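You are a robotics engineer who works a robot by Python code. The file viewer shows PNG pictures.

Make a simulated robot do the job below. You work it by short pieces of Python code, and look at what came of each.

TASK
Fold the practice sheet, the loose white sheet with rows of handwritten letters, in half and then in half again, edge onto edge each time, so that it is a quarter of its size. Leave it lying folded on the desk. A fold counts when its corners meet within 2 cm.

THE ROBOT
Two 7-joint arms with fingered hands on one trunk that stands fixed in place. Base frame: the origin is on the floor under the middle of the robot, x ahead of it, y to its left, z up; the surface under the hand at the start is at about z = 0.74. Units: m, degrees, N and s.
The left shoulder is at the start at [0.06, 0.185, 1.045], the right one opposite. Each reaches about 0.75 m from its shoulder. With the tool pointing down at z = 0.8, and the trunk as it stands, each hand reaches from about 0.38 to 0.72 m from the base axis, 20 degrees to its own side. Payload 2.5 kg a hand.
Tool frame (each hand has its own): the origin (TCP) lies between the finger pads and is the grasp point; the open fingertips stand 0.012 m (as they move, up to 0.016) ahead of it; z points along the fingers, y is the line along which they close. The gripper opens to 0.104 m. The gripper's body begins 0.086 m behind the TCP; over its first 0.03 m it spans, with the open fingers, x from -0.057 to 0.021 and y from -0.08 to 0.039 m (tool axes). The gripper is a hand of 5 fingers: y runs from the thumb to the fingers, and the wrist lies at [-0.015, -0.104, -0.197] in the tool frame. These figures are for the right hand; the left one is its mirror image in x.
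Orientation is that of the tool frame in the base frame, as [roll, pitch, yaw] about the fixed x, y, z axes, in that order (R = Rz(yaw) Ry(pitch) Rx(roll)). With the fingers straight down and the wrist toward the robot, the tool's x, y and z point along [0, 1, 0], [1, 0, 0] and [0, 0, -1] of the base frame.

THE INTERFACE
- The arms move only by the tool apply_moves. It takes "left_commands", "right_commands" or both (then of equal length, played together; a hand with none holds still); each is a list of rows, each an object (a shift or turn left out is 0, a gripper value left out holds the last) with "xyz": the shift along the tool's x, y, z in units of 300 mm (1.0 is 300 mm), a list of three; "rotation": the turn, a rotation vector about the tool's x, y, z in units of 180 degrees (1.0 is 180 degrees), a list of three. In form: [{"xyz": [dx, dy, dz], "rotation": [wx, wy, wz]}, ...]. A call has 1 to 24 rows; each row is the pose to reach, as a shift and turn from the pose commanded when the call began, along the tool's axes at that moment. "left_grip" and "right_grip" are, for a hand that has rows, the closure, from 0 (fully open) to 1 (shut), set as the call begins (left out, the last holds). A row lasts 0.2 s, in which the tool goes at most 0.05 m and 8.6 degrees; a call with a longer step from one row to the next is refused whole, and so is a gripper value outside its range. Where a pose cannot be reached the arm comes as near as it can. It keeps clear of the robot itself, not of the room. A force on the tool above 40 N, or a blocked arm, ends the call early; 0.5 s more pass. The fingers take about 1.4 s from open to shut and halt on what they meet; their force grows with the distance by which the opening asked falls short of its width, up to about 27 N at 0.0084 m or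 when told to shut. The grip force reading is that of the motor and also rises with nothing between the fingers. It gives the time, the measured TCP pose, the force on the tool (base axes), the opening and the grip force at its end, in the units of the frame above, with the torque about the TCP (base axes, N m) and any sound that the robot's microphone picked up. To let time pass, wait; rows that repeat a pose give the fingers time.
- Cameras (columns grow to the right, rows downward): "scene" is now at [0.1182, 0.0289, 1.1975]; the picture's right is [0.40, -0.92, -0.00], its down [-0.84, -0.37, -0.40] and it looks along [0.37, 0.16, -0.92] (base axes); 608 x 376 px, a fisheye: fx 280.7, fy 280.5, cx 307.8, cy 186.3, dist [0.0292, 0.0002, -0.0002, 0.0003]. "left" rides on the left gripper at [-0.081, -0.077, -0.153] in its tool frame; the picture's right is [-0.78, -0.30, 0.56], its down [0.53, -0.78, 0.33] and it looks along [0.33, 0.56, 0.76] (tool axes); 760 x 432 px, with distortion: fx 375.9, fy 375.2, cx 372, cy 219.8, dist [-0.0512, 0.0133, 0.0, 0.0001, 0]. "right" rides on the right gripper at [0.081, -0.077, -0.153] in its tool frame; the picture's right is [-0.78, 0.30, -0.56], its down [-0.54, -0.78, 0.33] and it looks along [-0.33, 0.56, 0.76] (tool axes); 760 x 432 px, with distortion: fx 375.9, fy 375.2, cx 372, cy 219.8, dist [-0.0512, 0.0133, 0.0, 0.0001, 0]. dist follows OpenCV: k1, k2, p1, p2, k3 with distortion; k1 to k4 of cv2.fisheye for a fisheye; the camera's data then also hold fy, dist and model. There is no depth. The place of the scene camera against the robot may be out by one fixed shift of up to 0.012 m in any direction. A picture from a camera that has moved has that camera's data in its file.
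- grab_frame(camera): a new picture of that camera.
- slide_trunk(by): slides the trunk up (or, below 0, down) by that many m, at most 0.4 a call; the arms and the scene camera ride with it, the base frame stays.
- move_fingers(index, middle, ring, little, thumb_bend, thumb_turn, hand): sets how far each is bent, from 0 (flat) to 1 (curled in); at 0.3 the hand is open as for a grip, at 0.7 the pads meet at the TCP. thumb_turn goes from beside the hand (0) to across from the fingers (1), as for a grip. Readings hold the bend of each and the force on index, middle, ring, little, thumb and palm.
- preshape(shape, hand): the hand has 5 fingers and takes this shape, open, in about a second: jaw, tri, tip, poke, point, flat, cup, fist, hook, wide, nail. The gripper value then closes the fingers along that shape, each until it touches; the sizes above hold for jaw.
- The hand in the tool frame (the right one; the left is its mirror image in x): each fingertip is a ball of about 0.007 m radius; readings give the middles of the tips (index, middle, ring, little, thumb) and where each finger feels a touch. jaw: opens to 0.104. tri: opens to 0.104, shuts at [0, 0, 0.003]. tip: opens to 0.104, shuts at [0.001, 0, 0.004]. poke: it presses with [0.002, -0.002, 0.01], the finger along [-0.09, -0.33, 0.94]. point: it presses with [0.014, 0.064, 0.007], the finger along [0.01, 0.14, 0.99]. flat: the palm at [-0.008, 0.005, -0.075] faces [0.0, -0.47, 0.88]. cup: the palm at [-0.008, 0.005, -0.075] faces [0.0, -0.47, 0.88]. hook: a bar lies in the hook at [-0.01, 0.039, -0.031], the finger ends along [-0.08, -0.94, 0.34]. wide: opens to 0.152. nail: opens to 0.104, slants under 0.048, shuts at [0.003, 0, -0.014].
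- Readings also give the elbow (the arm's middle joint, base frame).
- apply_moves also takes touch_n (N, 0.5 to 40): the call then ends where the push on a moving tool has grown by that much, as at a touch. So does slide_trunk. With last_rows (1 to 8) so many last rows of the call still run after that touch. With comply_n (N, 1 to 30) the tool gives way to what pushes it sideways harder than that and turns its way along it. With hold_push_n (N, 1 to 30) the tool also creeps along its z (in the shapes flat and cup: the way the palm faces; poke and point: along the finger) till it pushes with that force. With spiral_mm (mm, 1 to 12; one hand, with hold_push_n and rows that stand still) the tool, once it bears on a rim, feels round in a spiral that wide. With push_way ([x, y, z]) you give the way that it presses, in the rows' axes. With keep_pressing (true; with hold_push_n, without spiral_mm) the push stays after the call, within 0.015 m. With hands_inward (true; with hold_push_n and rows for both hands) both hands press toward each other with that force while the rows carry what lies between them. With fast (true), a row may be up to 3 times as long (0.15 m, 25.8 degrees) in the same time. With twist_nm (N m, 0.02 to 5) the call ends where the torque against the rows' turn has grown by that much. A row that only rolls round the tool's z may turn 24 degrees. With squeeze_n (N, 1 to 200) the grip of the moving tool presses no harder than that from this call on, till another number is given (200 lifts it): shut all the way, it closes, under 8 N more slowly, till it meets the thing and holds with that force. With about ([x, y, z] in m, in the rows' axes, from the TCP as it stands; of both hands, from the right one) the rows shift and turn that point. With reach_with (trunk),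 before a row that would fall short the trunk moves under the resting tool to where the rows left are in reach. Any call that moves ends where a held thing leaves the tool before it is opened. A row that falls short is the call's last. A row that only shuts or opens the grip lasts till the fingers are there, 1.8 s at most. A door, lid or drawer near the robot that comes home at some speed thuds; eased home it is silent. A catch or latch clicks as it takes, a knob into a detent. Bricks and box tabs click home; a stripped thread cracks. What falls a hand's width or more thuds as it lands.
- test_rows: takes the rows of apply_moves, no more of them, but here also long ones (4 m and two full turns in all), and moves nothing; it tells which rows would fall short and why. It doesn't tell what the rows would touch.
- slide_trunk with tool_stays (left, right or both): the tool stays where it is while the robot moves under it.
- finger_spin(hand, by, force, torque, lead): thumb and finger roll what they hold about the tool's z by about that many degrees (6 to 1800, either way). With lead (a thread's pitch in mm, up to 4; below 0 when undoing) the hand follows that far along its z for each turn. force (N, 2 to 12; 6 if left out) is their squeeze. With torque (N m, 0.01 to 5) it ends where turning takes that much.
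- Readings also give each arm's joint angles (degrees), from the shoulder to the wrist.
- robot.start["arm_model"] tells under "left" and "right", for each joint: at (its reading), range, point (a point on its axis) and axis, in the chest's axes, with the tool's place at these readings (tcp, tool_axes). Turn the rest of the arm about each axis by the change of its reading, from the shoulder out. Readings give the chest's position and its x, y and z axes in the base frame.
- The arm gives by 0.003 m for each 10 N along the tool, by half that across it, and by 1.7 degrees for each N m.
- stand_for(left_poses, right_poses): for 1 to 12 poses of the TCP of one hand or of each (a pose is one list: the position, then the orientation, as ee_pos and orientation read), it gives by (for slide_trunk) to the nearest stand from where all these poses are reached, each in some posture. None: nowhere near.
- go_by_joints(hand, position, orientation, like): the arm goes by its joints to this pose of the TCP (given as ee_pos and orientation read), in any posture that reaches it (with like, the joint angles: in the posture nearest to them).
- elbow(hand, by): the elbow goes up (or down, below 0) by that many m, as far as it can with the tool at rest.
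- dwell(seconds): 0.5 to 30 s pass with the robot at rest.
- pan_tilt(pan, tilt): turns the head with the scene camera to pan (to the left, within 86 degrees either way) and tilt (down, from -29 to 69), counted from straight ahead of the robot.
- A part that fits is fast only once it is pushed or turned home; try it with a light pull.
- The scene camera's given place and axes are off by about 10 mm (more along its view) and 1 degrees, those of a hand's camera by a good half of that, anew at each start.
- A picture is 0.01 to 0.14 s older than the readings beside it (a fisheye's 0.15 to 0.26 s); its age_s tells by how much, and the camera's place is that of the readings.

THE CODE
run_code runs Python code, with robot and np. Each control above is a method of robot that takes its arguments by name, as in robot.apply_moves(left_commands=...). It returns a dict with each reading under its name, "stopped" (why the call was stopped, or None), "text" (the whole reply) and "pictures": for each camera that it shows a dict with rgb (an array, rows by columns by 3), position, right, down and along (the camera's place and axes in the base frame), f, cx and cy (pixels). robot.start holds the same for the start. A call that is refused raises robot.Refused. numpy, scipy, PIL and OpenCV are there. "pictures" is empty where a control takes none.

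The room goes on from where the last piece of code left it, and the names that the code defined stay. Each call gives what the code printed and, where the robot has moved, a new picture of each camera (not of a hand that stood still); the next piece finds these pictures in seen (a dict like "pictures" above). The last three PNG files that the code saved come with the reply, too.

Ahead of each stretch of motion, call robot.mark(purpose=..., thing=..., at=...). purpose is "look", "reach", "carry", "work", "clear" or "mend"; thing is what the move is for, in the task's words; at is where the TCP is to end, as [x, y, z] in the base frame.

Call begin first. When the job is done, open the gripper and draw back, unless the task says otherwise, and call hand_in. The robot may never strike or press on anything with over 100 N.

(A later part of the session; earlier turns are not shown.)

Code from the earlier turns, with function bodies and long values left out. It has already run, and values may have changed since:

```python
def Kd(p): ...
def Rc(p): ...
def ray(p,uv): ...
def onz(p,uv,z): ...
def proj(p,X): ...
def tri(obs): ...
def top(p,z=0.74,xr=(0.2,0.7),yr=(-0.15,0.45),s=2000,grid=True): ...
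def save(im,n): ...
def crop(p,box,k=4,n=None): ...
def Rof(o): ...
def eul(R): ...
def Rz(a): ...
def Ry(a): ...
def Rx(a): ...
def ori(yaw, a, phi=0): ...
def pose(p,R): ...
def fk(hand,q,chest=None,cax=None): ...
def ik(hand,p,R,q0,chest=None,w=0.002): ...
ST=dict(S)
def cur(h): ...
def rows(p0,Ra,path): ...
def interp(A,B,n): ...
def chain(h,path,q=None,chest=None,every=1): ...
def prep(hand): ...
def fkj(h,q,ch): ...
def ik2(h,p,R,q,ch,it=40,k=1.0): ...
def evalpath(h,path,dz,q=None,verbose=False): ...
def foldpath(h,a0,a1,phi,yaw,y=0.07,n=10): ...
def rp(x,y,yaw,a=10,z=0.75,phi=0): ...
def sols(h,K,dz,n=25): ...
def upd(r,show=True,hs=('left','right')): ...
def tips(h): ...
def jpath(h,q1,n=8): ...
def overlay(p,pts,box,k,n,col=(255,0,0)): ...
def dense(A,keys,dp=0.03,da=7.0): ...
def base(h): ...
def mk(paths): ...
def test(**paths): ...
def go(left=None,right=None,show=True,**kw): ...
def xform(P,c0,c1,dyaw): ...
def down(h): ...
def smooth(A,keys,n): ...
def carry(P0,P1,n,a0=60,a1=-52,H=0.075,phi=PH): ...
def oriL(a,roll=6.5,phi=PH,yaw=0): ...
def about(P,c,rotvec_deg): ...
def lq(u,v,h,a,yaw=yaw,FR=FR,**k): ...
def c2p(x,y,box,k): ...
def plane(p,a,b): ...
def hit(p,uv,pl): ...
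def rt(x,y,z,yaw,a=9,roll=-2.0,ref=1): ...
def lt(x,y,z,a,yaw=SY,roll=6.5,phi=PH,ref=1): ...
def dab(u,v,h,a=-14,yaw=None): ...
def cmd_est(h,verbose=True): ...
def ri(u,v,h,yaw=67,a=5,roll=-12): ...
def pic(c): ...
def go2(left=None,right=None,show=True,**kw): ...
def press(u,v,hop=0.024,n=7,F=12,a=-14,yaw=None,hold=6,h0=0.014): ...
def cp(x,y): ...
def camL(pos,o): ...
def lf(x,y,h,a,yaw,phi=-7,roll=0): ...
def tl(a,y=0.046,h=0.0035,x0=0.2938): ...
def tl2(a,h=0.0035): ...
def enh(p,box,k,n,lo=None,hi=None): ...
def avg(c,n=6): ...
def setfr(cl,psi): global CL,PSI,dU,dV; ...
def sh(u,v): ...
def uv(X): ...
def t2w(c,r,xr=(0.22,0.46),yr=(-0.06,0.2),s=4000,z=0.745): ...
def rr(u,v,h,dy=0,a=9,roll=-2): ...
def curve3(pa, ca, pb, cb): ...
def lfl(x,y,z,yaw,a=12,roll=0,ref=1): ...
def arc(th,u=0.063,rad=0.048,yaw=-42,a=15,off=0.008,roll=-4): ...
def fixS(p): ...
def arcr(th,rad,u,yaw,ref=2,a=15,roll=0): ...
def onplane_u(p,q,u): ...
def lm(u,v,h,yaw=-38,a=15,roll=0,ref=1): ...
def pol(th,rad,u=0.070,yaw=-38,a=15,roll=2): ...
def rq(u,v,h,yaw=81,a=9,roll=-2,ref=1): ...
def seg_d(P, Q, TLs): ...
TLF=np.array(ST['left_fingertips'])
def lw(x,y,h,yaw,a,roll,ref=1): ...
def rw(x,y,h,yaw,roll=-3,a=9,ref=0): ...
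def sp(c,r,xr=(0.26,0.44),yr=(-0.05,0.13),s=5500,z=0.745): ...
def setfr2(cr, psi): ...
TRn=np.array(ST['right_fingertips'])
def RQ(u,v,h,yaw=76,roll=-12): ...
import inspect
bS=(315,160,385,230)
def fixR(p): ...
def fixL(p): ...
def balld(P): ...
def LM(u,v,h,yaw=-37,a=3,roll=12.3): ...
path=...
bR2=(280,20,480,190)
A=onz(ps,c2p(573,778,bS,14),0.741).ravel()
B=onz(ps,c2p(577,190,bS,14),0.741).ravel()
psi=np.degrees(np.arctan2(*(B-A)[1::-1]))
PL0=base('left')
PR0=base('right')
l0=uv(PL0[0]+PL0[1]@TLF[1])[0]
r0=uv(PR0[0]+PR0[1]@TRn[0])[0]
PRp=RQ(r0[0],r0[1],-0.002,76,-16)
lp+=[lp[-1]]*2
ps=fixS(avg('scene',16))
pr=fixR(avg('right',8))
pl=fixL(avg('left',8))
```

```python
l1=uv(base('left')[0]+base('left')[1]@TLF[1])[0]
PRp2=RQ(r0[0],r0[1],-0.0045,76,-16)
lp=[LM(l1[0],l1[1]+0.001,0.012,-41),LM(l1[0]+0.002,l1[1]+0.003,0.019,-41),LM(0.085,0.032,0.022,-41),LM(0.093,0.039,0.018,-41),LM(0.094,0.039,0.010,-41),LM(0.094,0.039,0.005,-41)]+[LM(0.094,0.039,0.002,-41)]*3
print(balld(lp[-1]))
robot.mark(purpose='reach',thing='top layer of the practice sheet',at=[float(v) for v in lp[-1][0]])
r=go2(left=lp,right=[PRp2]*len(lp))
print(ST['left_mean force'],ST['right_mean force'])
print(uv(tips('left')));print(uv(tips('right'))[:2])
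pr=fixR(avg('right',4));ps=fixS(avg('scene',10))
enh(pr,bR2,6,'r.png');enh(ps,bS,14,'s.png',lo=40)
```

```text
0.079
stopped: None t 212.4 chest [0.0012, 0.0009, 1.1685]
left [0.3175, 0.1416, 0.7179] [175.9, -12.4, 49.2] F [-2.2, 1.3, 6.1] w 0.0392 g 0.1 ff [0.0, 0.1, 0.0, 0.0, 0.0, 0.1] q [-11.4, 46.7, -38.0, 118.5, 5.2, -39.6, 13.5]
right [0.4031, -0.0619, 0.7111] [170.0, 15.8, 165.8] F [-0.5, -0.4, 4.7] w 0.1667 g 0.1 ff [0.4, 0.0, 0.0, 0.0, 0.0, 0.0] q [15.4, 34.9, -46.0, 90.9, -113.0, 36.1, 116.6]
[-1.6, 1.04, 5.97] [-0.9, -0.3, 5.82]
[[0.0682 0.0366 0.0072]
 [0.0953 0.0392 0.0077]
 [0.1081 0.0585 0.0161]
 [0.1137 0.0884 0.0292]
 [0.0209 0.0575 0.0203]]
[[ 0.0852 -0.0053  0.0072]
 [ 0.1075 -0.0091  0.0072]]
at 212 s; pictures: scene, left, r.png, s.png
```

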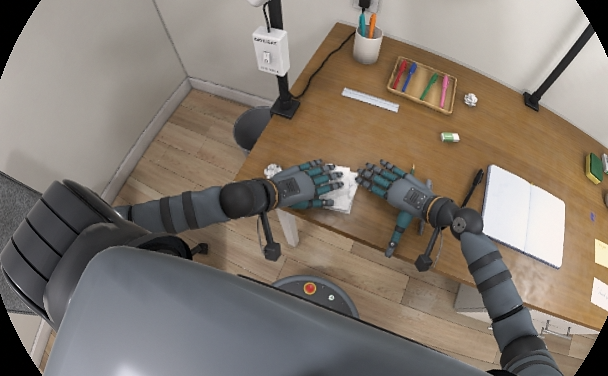

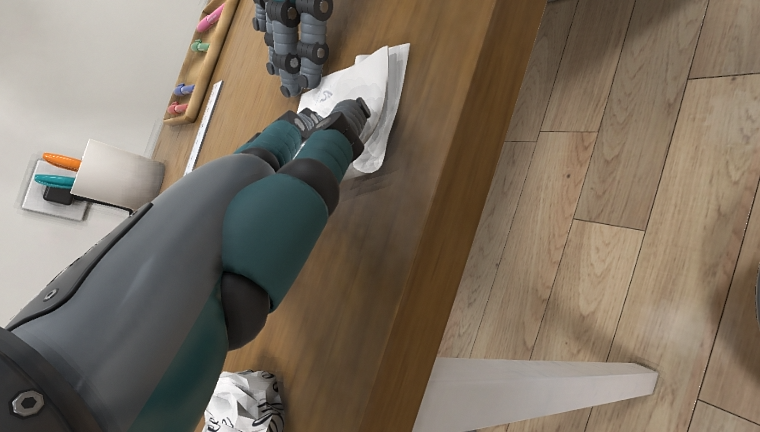

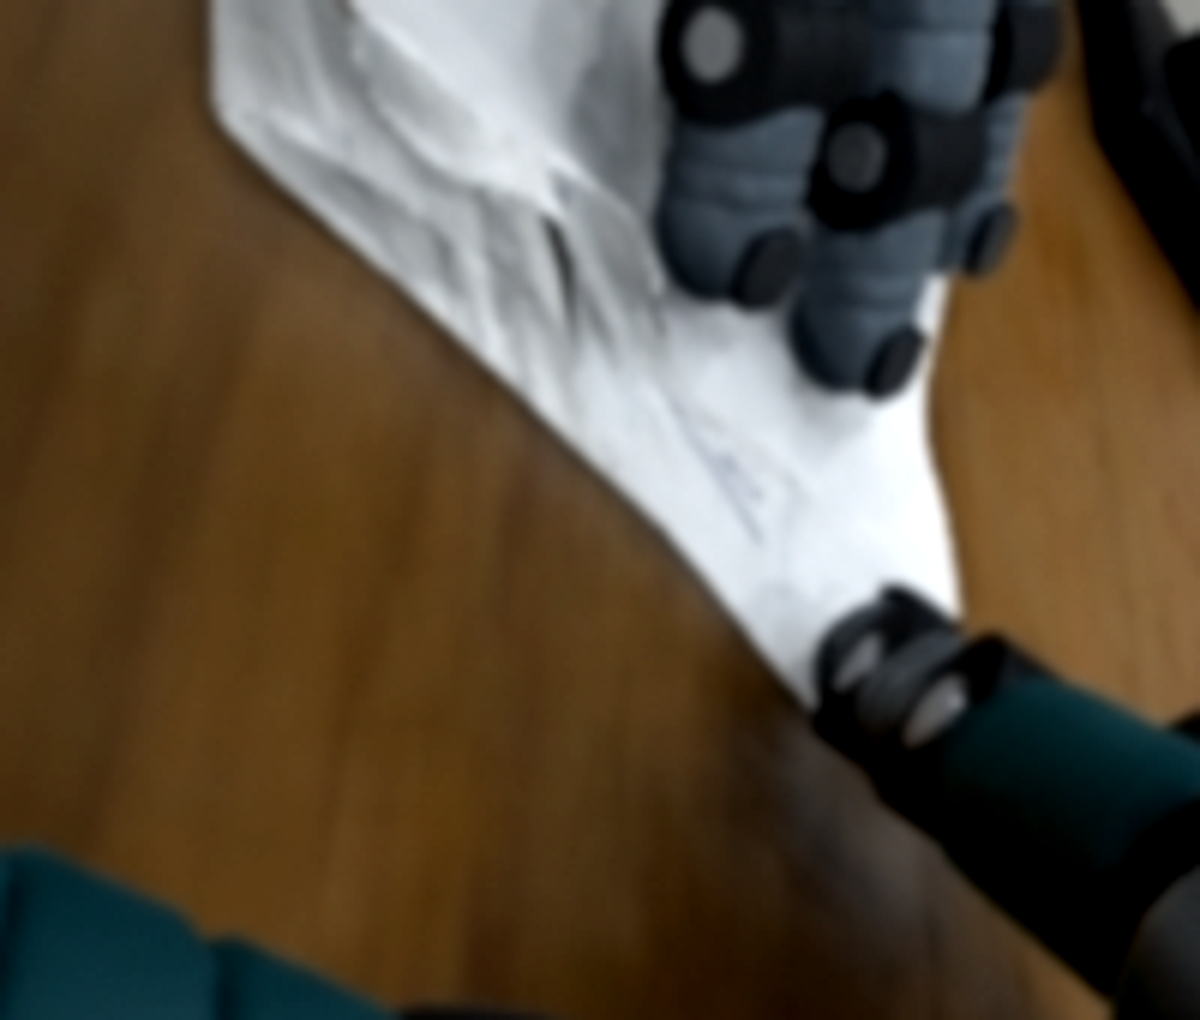

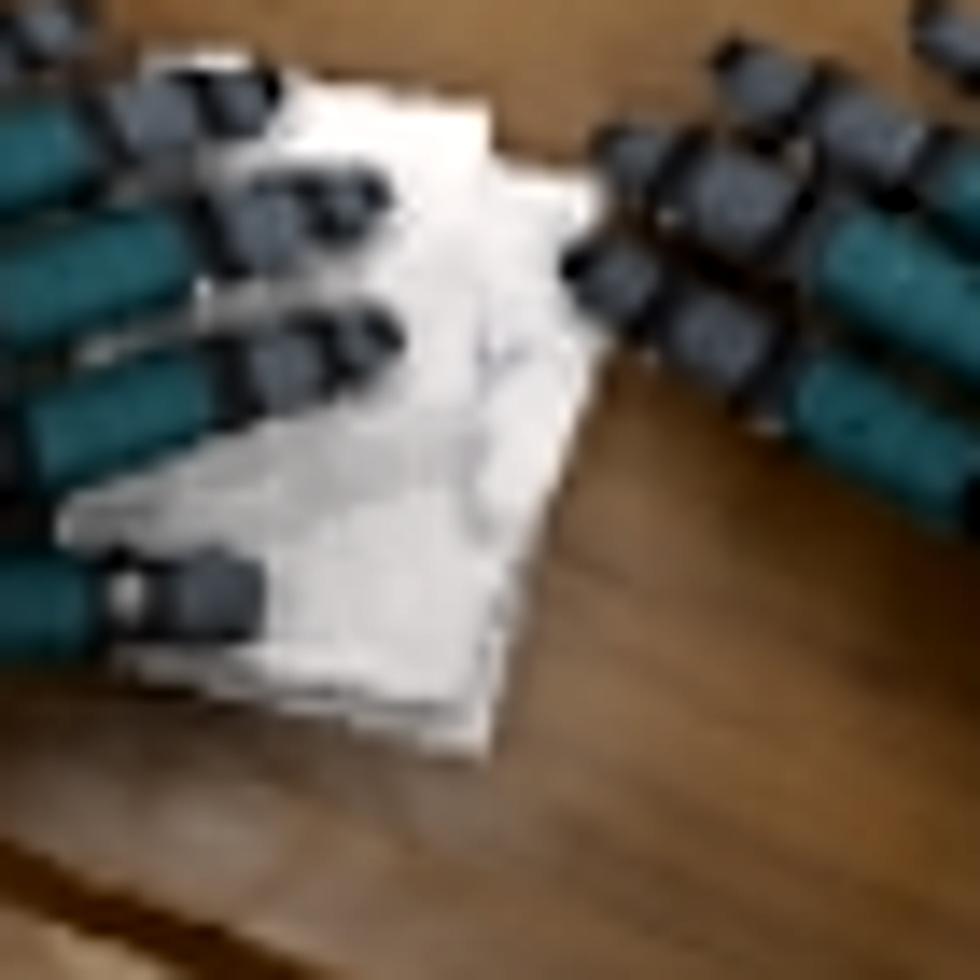

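```python
def sx(x,y,z=0.743): return onz(ps,c2p(x,y,bS,14),z).ravel()
d=sx(350+120,200+35)-sx(350,200);print(d)
PL0=base('left');m0=PL0[0]+PL0[1]@TLF[1]
lp=[lw(m0[0],m0[1],0.0005,-41,3,12.3)]+[lw(m0[0]+d[0]*s,m0[1]+d[1]*s,0.0005,-41-9*s,3,12.3) for s in np.linspace(1/8,1,8)]
lp+=[lp[-1]]*2
print(seg_d(cur('right'),lp[-1],TLF),[balld(p) for p in lp[::3]])
robot.mark(purpose='work',thing='top layer of the practice sheet',at=[float(v) for v in lp[-1][0]])
r=go2(left=lp)
print(ST['left_mean force'],ST['right_wrist_force'])
print(uv(tips('left')));print(uv(tips('right'))[:2])
pr=fixR(avg('right',4));pl=fixL(avg('left',4));ps=fixS(avg('scene',10))
enh(pr,bR2,6,'r.png');enh(pl,(220,30,440,200),5,'l.png');enh(ps,bS,14,'s.png',lo=40)
```

```text
[ 0.002  -0.0204  0.    ]
[0.035 0.028 0.049 0.081 0.055 0.034 0.044 0.074] [np.float64(0.078), np.float64(0.082), np.float64(0.086), np.float64(0.089)]
stopped: None t 214.7 chest [0.0012, 0.0014, 1.1685]
left [0.3302, 0.1336, 0.7164] [175.3, -12.2, 40.6] F [-3.2, 5.2, 7.3] w 0.0404 g 0.0 ff [0.1, 0.0, 0.0, 0.0, 0.0, 0.1] q [-2.6, 50.0, -44.6, 114.5, 16.1, -34.0, 4.7]
[-2.89, 4.93, 8.68] [-0.3, -1.9, 6.3]
[[0.0659 0.0224 0.0069]
 [0.0924 0.0215 0.0078]
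 [0.1058 0.0374 0.0143]
 [0.116  0.0663 0.0283]
 [0.0196 0.0497 0.0195]]
[[ 0.0877 -0.0085  0.006 ]
 [ 0.1093 -0.011   0.0066]]
at 215 s; pictures: scene, left, r.png, l.png, s.png
```

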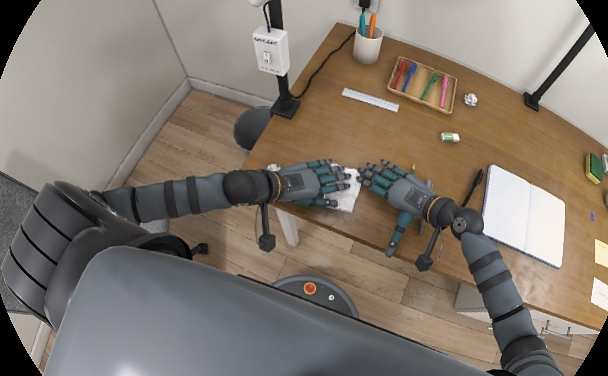

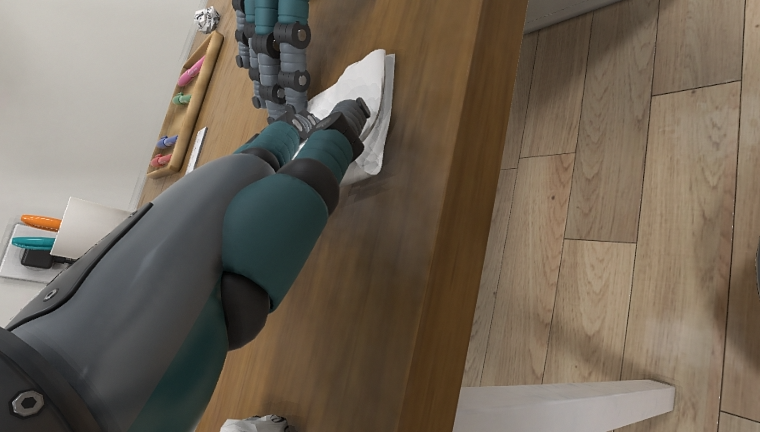

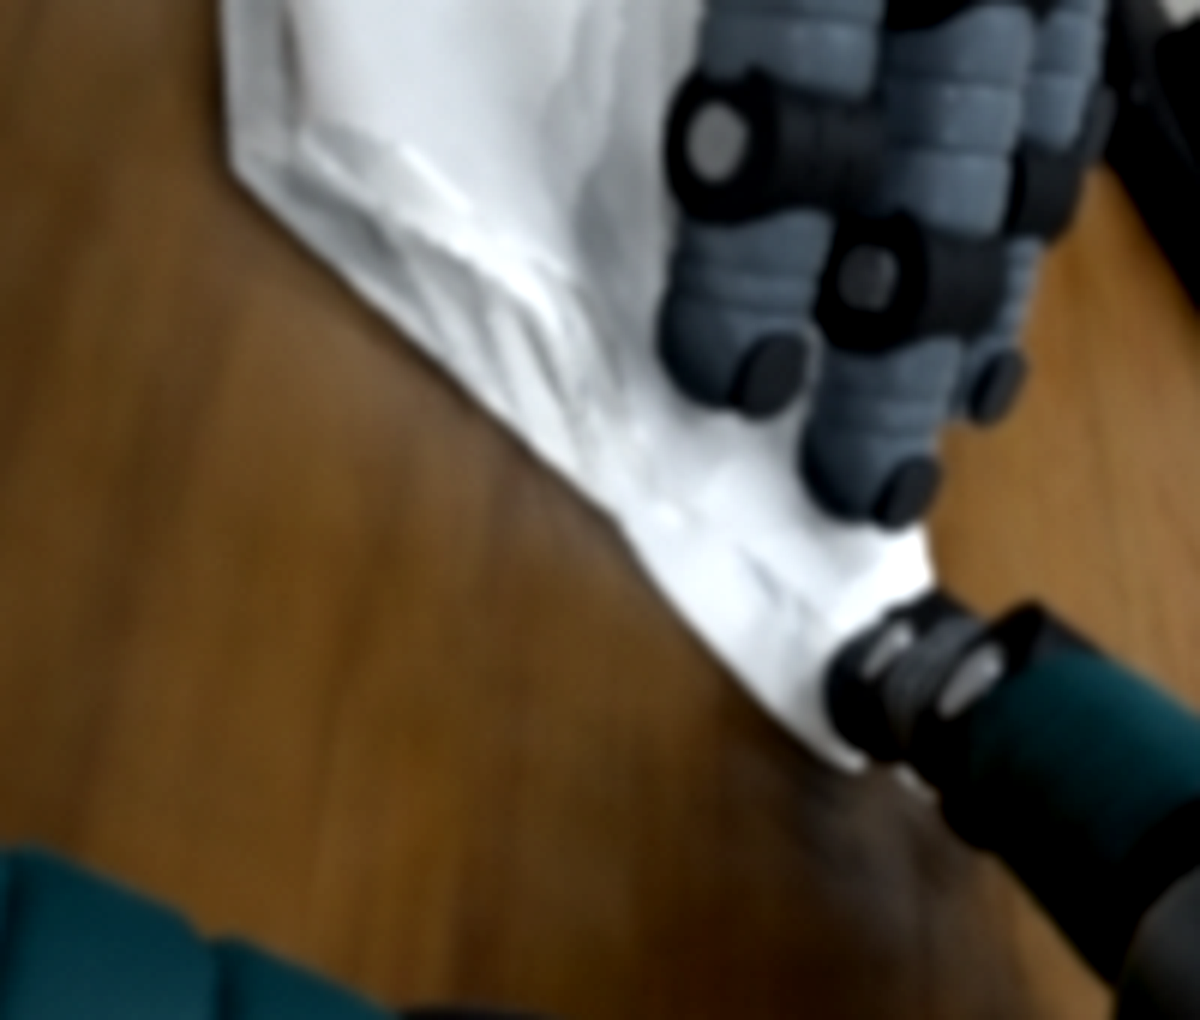

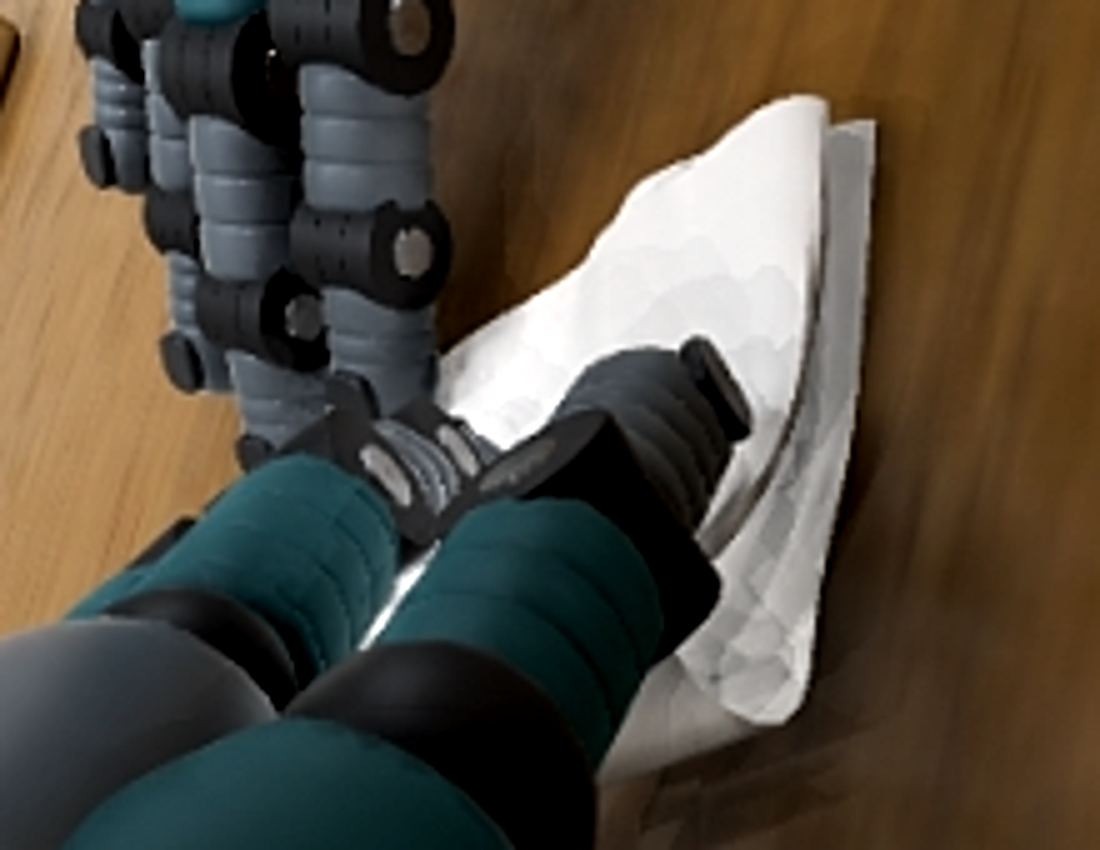

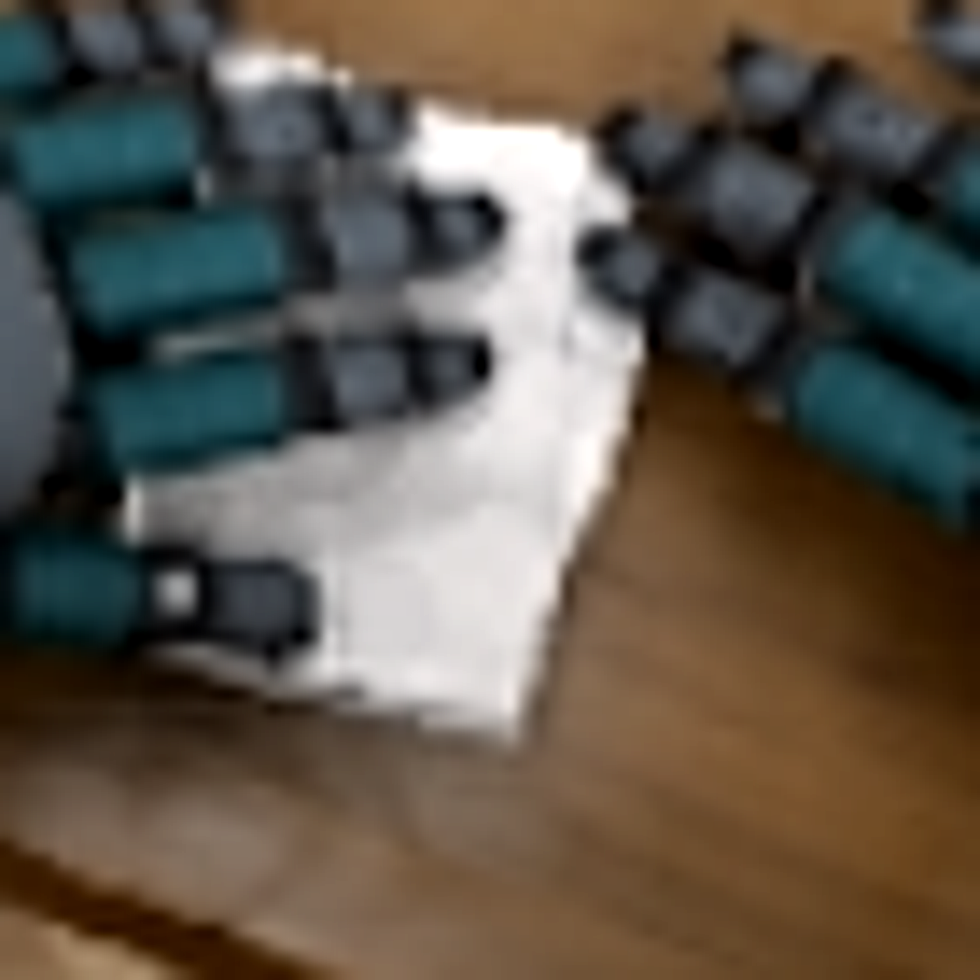

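```python
pr=fixR(avg('right',10));pl=fixL(avg('left',6));ps=fixS(avg('scene',20))
bR3=(370,90,460,170)
enh(pr,bR3,12,'r.png',lo=0,hi=230);enh(ps,(340,160,380,200),24,'s.png',lo=30,hi=255);enh(pl,(250,70,330,150),12,'l.png',lo=0,hi=255)
```

```text
at 215 s; pictures: r.png, s.png, l.png
```

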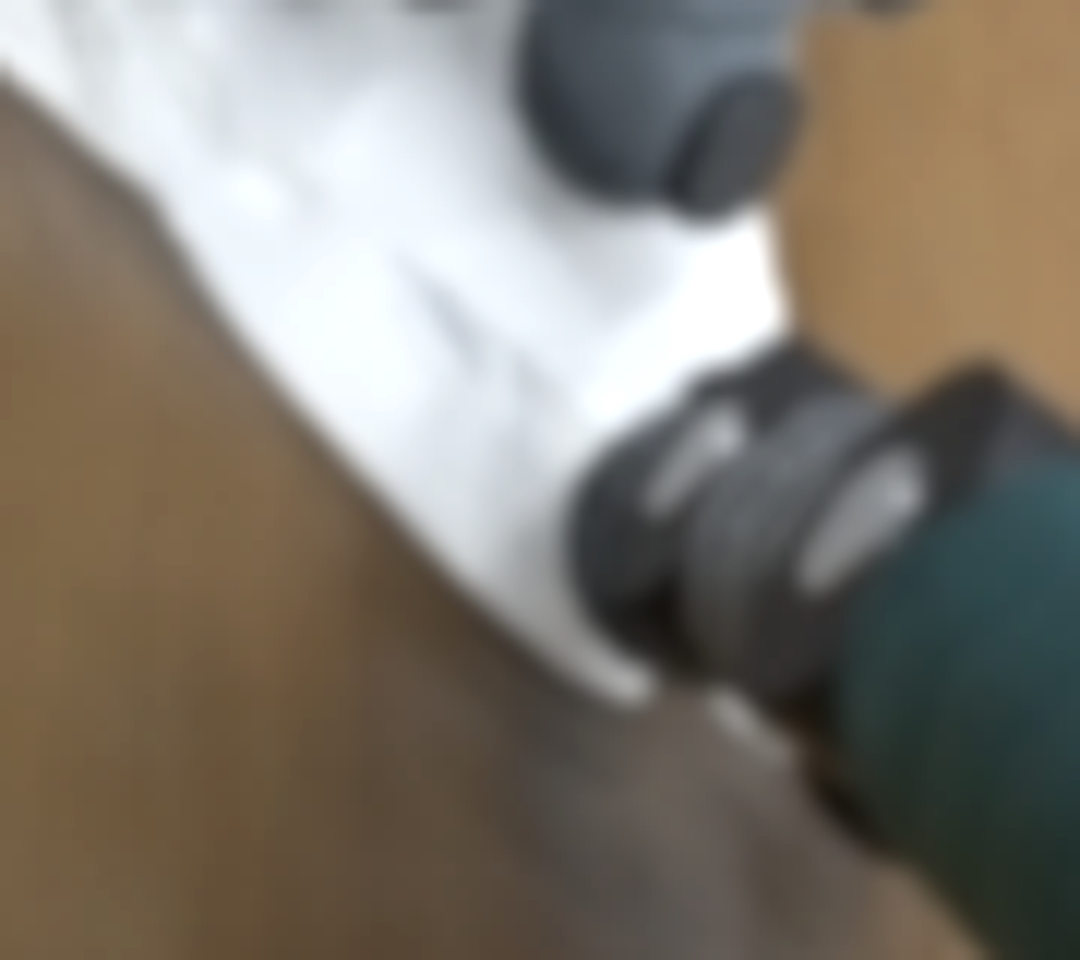

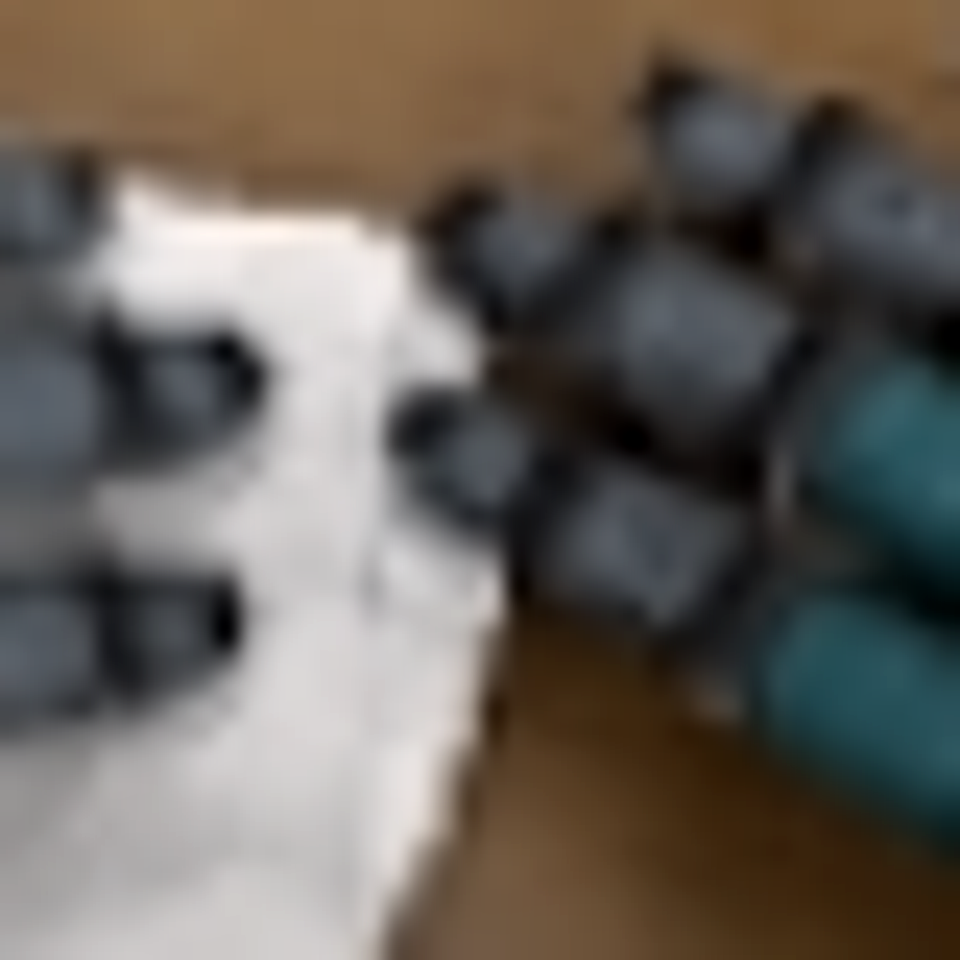

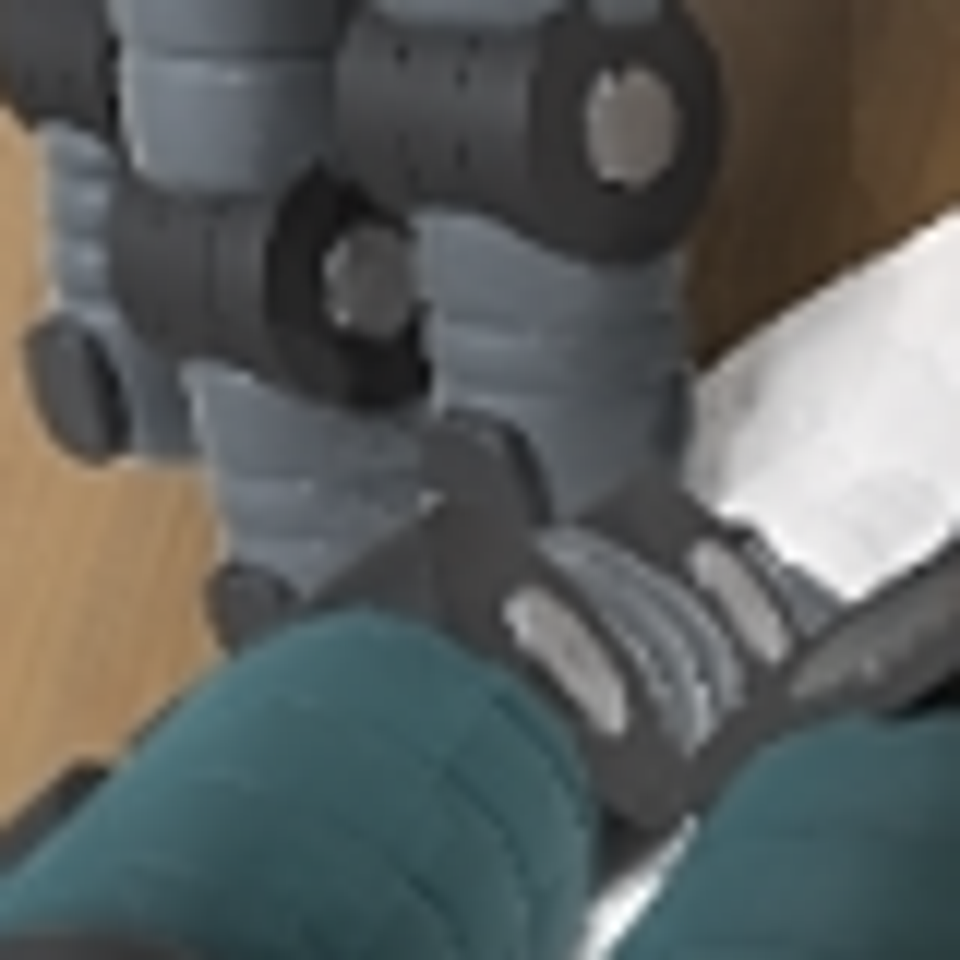

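```python
bS2=(340,160,380,200)
LRx,e=tri([(ps,c2p(485,345,bS2,24)),(pr,c2p(797,757,bR3,12))]);print('LR',LRx,e)
LRx=onz(ps,c2p(485,345,bS2,24),0.741).ravel()
CRx,e=tri([(ps,c2p(520,742,bS,14)),(pr,c2p(234,172,bR2,6)),(pl,c2p(876,120,(220,30,440,200),5))]);print('CR',CRx,e)
psi=np.degrees(np.arctan2(*(LRx-CRx)[1::-1]));print(psi)
setfr2(CRx[:2],psi)
print('LR',uv(LRx),uv(onz(pr,c2p(797,757,bR3,12),0.741)))
for z in(0.741,0.744,0.748):
    print('UL',uv(onz(pr,c2p(650,697,bR3,12),z)),'LL',uv(onz(ps,c2p(412,233,bS2,24),z)))
X4,e=tri([(pl,c2p(825,100,(220,30,440,200),5)),(pr,c2p(302,135,bR2,6))]);print('CL',uv(X4),e)
print(uv(tips('left')));print(uv(tips('right'))[:2])
print('loop spine end',uv(onz(pl,c2p(770,725,(220,30,440,200),5),0.745)),uv(onz(pl,c2p(805,690,(220,30,440,200),5),0.741)))
print('loop far end',uv(onz(ps,c2p(215,55,bS,14),0.748)), 'mid',uv(onz(ps,c2p(128,510,bS,14),0.748)))
save(top(ps,0.745,(0.29,0.46),(-0.03,0.14),5500),'s.png')
```

```text
LR [0.4239 0.0307 0.742 ] [array([ 0.9, -0.7]), array([-3.3, -2.9])]
CR [0.3263 0.0169 0.7383] [array([-0. ,  0.3]), array([-2.4,  0.4]), array([-3.1,  0.2])]
9.056603221557685
LR [[0.0967 0.     0.001 ]] [[0.1052 0.0002 0.001 ]]
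UL [[ 0.0881 -0.0055  0.001 ]] LL [[0.1069 0.0091 0.001 ]]
UL [[ 0.0816 -0.0107  0.004 ]] LL [[0.1053 0.0093 0.004 ]]
UL [[ 0.0729 -0.0176  0.008 ]] LL [[0.1031 0.0096 0.008 ]]
CL [[0.001  0.0005 0.0039]] [array([-2.4, -0.3]), array([-2.8,  0. ])]
[[0.0568 0.0247 0.0069]
 [0.083  0.0285 0.0078]
 [0.0933 0.0466 0.0143]
 [0.0981 0.0769 0.0283]
 [0.0063 0.0431 0.0195]]
[[ 0.0839 -0.0018  0.006 ]
 [ 0.1056 -0.0003  0.0066]]
loop spine end [[-0.0057  0.0696  0.005 ]] [[-0.0051  0.0646  0.001 ]]
loop far end [[0.1018 0.0731 0.008 ]] mid [[0.0195 0.0685 0.008 ]]
at 215 s; pictures: s.png
```

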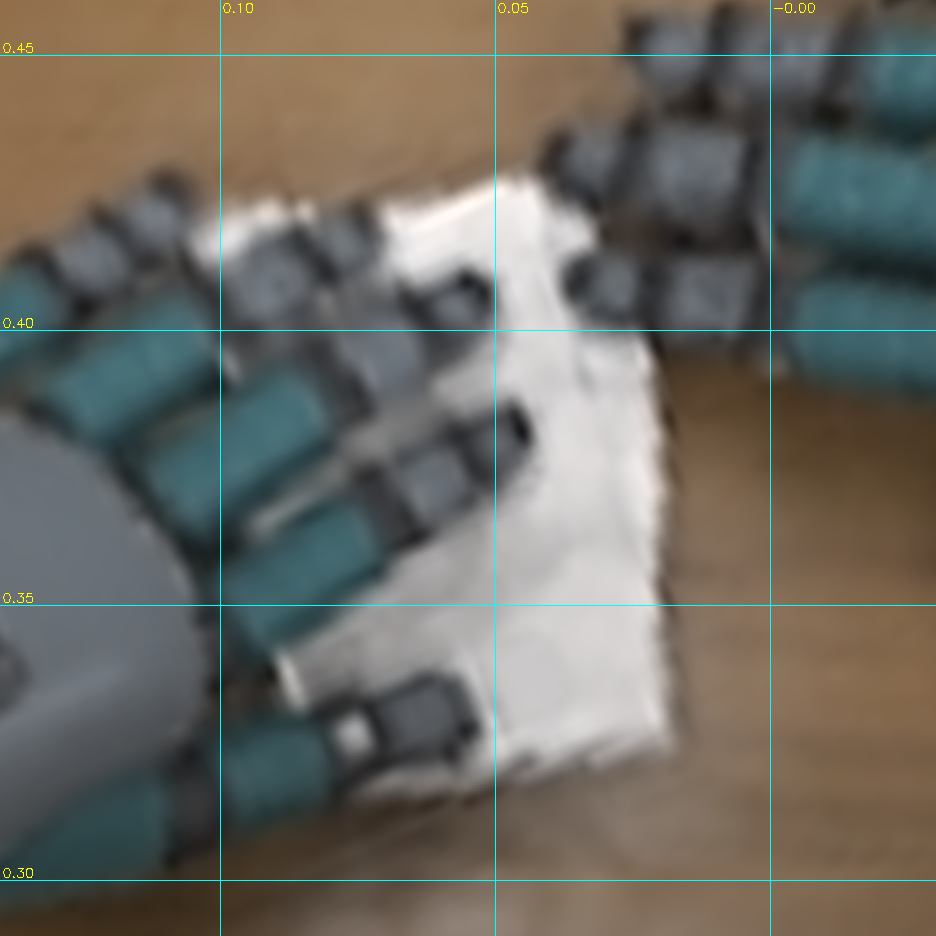

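```python
import linecache
fn=inspect.getsourcefile(go2);print(fn)
pre=fn.rstrip('0123456789>')
ks=[k for k in linecache.cache if k.startswith(pre)]
print(len(ks),ks[:3],ks[-3:])
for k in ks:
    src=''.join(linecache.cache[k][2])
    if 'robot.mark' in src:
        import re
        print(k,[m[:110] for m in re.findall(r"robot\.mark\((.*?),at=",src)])
```

```text
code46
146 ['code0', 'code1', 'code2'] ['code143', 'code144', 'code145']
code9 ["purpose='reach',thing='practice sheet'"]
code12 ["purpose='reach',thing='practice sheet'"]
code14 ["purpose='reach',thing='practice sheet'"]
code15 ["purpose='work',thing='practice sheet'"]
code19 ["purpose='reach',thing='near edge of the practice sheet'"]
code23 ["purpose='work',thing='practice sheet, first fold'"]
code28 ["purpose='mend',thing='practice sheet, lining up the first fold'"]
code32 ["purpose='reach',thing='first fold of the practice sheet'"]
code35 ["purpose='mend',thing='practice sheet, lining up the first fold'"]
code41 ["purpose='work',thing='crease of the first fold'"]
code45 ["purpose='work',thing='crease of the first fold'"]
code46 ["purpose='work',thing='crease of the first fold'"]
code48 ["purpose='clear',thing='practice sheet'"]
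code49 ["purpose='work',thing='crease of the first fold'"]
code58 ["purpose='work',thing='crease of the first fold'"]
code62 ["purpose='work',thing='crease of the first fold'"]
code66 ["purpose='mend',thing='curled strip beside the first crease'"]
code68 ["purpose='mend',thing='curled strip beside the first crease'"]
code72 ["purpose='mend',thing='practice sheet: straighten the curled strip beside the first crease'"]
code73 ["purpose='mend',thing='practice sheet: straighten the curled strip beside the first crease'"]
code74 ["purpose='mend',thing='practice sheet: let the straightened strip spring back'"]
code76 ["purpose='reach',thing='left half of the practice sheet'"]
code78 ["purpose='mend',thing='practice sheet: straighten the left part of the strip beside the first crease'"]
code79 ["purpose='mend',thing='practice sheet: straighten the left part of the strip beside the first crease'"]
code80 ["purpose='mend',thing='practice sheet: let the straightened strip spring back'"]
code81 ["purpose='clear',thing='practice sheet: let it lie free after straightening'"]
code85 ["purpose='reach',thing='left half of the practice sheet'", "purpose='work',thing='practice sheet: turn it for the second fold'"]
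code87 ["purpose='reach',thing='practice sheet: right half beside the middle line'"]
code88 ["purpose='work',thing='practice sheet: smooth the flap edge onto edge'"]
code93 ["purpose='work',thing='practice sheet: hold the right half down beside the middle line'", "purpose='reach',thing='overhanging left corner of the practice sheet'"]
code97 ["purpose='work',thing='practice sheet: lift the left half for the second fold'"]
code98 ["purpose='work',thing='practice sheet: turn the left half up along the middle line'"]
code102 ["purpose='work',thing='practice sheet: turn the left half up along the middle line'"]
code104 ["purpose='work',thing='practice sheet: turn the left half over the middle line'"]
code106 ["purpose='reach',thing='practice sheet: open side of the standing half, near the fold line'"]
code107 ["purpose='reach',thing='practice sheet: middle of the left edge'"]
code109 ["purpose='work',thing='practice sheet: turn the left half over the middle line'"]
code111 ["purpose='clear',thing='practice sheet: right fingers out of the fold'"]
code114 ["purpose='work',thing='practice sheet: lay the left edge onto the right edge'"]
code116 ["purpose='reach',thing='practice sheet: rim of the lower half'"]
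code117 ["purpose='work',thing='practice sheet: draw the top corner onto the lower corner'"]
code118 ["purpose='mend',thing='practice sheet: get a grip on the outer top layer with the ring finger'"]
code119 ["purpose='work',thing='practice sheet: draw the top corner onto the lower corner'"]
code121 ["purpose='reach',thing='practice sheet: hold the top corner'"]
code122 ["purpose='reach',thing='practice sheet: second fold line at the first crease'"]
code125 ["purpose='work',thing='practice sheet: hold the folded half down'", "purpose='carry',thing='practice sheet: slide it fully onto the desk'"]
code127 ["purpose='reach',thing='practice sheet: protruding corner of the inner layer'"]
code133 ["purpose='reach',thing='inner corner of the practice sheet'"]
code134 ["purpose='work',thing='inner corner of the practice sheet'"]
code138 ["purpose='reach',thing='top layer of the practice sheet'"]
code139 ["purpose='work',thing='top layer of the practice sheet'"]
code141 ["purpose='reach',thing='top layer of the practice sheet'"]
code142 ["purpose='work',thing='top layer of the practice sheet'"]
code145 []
at 215 s; pictures: none, as the robot has not moved
```

```python
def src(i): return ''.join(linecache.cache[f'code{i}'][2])
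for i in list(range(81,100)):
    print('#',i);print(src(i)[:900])
```

```text
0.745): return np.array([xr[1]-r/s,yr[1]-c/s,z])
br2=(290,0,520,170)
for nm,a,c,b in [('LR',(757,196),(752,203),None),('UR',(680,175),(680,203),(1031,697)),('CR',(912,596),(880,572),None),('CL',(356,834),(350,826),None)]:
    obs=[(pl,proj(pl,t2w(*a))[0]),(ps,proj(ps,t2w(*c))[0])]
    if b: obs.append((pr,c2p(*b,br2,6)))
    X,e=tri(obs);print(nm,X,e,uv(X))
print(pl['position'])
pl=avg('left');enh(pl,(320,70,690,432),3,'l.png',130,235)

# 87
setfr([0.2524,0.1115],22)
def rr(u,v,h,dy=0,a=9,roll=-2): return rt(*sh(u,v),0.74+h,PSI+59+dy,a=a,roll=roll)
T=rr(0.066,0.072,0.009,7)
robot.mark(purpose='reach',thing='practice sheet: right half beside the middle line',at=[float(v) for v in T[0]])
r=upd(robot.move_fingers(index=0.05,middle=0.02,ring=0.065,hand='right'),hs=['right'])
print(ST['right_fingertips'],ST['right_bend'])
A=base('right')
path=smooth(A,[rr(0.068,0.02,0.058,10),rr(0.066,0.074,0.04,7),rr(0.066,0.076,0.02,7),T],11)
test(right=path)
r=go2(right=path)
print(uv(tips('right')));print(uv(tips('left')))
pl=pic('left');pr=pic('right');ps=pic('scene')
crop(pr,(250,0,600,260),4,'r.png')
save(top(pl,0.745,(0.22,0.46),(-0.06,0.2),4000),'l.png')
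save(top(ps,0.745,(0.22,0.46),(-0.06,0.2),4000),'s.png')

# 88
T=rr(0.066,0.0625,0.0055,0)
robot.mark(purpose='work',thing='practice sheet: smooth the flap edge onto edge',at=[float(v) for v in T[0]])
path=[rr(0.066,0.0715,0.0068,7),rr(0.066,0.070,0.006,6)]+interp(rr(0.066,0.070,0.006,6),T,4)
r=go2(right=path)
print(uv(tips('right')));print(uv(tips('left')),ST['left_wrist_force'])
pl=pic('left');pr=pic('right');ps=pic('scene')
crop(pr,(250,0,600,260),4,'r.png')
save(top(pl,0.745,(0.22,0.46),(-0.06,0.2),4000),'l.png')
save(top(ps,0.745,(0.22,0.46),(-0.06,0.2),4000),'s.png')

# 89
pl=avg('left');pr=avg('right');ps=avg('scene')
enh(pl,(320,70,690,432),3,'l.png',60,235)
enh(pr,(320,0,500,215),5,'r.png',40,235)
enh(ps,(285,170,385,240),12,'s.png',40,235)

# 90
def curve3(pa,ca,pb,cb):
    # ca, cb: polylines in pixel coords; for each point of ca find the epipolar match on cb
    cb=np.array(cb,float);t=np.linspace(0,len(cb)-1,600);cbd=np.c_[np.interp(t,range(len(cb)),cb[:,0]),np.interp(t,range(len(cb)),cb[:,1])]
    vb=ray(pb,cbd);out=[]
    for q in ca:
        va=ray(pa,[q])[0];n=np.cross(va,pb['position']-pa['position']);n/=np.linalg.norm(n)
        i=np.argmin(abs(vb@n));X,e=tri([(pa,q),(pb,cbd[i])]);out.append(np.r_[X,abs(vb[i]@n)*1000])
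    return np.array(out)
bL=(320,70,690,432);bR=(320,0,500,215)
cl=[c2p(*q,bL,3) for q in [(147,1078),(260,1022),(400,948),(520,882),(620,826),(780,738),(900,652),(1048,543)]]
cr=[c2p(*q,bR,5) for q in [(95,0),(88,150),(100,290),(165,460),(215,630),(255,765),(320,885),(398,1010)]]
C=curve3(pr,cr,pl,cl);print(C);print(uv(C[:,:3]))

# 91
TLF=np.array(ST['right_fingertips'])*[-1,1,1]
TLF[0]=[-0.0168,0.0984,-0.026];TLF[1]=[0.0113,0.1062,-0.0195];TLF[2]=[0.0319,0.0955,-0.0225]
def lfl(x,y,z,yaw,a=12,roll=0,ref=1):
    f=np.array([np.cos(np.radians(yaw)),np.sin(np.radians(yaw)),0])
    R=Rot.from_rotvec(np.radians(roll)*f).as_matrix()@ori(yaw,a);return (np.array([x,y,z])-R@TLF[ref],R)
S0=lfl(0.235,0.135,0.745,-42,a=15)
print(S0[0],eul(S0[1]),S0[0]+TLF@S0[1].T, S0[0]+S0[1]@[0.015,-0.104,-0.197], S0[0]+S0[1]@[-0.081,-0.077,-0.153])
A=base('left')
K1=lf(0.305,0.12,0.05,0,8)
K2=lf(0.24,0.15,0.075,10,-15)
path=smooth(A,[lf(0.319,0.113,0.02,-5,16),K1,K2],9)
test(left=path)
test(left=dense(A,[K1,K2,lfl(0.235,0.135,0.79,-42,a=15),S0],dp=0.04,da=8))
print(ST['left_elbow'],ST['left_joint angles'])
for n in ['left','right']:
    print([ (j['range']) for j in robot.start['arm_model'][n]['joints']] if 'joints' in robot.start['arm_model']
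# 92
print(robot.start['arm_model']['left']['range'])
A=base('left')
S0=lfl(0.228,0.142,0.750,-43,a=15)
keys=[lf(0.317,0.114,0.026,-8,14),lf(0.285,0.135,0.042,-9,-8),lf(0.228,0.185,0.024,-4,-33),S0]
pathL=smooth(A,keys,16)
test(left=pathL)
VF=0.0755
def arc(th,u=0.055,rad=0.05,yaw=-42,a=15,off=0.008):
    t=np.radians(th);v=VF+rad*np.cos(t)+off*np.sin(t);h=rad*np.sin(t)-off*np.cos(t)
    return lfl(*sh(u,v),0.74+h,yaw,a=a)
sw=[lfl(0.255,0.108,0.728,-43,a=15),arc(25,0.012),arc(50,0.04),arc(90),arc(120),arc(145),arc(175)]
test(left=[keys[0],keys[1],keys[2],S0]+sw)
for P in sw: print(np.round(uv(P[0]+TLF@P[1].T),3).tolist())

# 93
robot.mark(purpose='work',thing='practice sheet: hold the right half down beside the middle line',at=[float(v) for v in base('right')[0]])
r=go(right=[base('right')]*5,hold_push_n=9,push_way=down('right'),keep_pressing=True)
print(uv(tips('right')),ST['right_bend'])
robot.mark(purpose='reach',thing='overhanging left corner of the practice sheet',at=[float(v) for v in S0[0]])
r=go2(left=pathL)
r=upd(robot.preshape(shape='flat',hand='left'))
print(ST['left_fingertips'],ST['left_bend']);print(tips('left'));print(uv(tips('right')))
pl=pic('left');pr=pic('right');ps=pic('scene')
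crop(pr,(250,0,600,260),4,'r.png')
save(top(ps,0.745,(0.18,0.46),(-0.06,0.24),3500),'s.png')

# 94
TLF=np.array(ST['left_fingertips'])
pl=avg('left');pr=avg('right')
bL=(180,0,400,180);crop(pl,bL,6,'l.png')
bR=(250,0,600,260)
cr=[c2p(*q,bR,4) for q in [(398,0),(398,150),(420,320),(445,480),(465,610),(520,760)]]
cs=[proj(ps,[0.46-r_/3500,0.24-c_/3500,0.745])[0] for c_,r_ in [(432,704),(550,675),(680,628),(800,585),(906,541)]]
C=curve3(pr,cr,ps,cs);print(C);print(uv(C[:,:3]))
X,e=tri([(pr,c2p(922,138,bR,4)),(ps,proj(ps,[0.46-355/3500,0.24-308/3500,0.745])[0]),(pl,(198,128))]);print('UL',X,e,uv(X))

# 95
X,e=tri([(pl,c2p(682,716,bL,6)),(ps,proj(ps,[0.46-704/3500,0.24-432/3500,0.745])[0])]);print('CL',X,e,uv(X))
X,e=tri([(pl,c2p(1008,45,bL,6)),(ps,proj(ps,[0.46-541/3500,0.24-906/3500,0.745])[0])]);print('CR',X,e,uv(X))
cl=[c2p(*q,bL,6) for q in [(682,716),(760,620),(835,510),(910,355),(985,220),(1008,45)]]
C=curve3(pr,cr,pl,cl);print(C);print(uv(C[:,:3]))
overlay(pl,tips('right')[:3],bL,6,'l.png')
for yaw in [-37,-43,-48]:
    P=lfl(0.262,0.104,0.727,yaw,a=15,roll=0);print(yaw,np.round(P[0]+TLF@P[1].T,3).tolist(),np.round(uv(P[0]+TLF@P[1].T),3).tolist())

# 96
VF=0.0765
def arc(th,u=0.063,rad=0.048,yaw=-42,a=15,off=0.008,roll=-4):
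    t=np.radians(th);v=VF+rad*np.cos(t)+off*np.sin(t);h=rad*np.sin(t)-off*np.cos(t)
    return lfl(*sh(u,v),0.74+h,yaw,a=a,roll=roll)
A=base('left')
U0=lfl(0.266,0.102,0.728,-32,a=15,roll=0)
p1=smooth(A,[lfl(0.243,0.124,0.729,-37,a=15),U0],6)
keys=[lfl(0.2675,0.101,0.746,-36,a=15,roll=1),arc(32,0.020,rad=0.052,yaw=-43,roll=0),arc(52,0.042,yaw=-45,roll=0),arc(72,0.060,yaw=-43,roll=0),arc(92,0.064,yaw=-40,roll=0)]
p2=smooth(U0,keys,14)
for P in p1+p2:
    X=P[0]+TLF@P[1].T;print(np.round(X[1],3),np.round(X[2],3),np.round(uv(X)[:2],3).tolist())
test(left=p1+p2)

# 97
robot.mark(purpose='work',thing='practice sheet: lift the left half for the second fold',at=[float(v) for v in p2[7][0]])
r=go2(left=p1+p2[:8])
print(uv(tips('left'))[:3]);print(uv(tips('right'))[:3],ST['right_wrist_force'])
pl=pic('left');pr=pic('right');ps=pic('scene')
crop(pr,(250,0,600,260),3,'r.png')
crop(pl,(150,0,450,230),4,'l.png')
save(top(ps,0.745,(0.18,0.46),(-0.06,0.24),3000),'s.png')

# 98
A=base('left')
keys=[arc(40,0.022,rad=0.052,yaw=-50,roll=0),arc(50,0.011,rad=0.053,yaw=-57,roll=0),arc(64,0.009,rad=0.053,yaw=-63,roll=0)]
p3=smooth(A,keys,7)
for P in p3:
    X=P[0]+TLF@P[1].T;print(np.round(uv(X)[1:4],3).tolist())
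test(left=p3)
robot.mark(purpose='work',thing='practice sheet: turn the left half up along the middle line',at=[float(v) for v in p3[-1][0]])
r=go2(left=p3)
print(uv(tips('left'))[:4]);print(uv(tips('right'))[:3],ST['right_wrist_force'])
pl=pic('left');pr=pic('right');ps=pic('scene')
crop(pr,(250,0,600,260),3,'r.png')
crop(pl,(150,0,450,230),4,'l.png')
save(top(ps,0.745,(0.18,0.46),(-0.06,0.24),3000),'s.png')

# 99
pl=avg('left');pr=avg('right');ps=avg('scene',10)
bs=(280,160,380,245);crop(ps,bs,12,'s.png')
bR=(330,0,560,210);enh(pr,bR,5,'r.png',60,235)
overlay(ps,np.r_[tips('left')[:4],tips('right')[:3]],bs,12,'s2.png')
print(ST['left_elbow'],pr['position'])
at 215 s; pictures: none, as the robot has not moved
```

```python
PL0=base('left');PR0=base('right')
m=tips('left')[1];i0=tips('right')[0];print(m,PL0[0]+PL0[1]@TLF[1],i0)
def LW(x,y,h,yaw=-50,a=3,roll=12.3): return lw(x,y,h,yaw,a,roll)
c0=PR0[0]+PR0[1]@TRn[0]
rp=[rw(c0[0],c0[1],0.003,76,-16),rw(c0[0],c0[1],0.011,76,-15),rw(c0[0],c0[1]-0.003,0.020,76,-13),rw(c0[0],c0[1]-0.006,0.026,76,-12)]
lp=[PL0,PL0,LW(m[0],m[1],0.004),LW(m[0],m[1],0.007),LW(m[0],m[1],0.010),LW(m[0],m[1],0.013),LW(m[0],m[1],0.014),LW(m[0],m[1],0.014),LW(m[0],m[1],0.014)]
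rp+=[rp[-1]]*(len(lp)-len(rp))
robot.mark(purpose='mend',thing='practice sheet: let the buckled inner layer relax',at=[float(v) for v in lp[-1][0]])
r=go2(left=lp,right=rp)
print(uv(tips('left')));print(uv(tips('right'))[:2])
pr=fixR(avg('right',4));pl=fixL(avg('left',4));ps=fixS(avg('scene',12))
bL2=(220,30,440,200)
enh(pr,bR2,6,'r.png',20,255);enh(pl,bL2,5,'l.png');enh(ps,bS,14,'s.png',lo=40)
```

```text
[0.4038 0.0582 0.7478] [0.4015 0.0548 0.7405] [0.4095 0.0283 0.746 ]
stopped: stopped in row 4 (right hand): the held thing left the tool; the commanded pose is now the measured one t 215.9 chest [0.0028, -0.0001, 1.1677]
left [0.3325, 0.1338, 0.7175] [175.6, -12.1, 40.4] F [0.3, -0.1, 1.7] w 0.0392 g 0.0 ff [0.1, 0.1, 0.0, 0.0, 0.1, 0.0] q [-2.4, 50.5, -44.7, 115.1, 16.7, -34.4, 4.6]
right [0.4023, -0.065, 0.7251] [171.2, 14.1, 165.7] F [0.3, 1.0, 0.1] w 0.1648 g 0.1 ff [0.0, 0.0, 0.0, 0.0, 0.0, 0.0] q [16.2, 36.1, -44.9, 94.6, -115.3, 40.5, 122.2]
stopped: None t 217.4 chest [0.0031, -0.0002, 1.1677]
left [0.3314, 0.1344, 0.7262] [177.1, -12.3, 40.2] F [0.7, 0.4, 0.2] w 0.0391 g 0.1 ff [0.0, 0.0, 0.0, 0.1, 0.0, 0.0] q [-1.5, 51.0, -44.6, 117.5, 17.2, -38.4, 4.8]
right [0.4041, -0.0695, 0.736] [170.9, 12.1, 166.1] F [0.6, 0.0, -0.8] w 0.1648 g 0.1 ff [0.1, 0.0, 0.1, 0.1, 0.0, 0.1] q [17.5, 37.4, -44.2, 95.2, -111.8, 43.1, 122.1]
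[[0.0569 0.0248 0.0131]
 [0.0824 0.0278 0.0134]
 [0.0951 0.0462 0.0212]
 [0.1001 0.0761 0.036 ]
 [0.0081 0.0422 0.0261]]
[[ 0.0797 -0.0107  0.026 ]
 [ 0.1054 -0.0067  0.0304]]
at 217 s; pictures: scene, right, left, r.png, l.png, s.png
```

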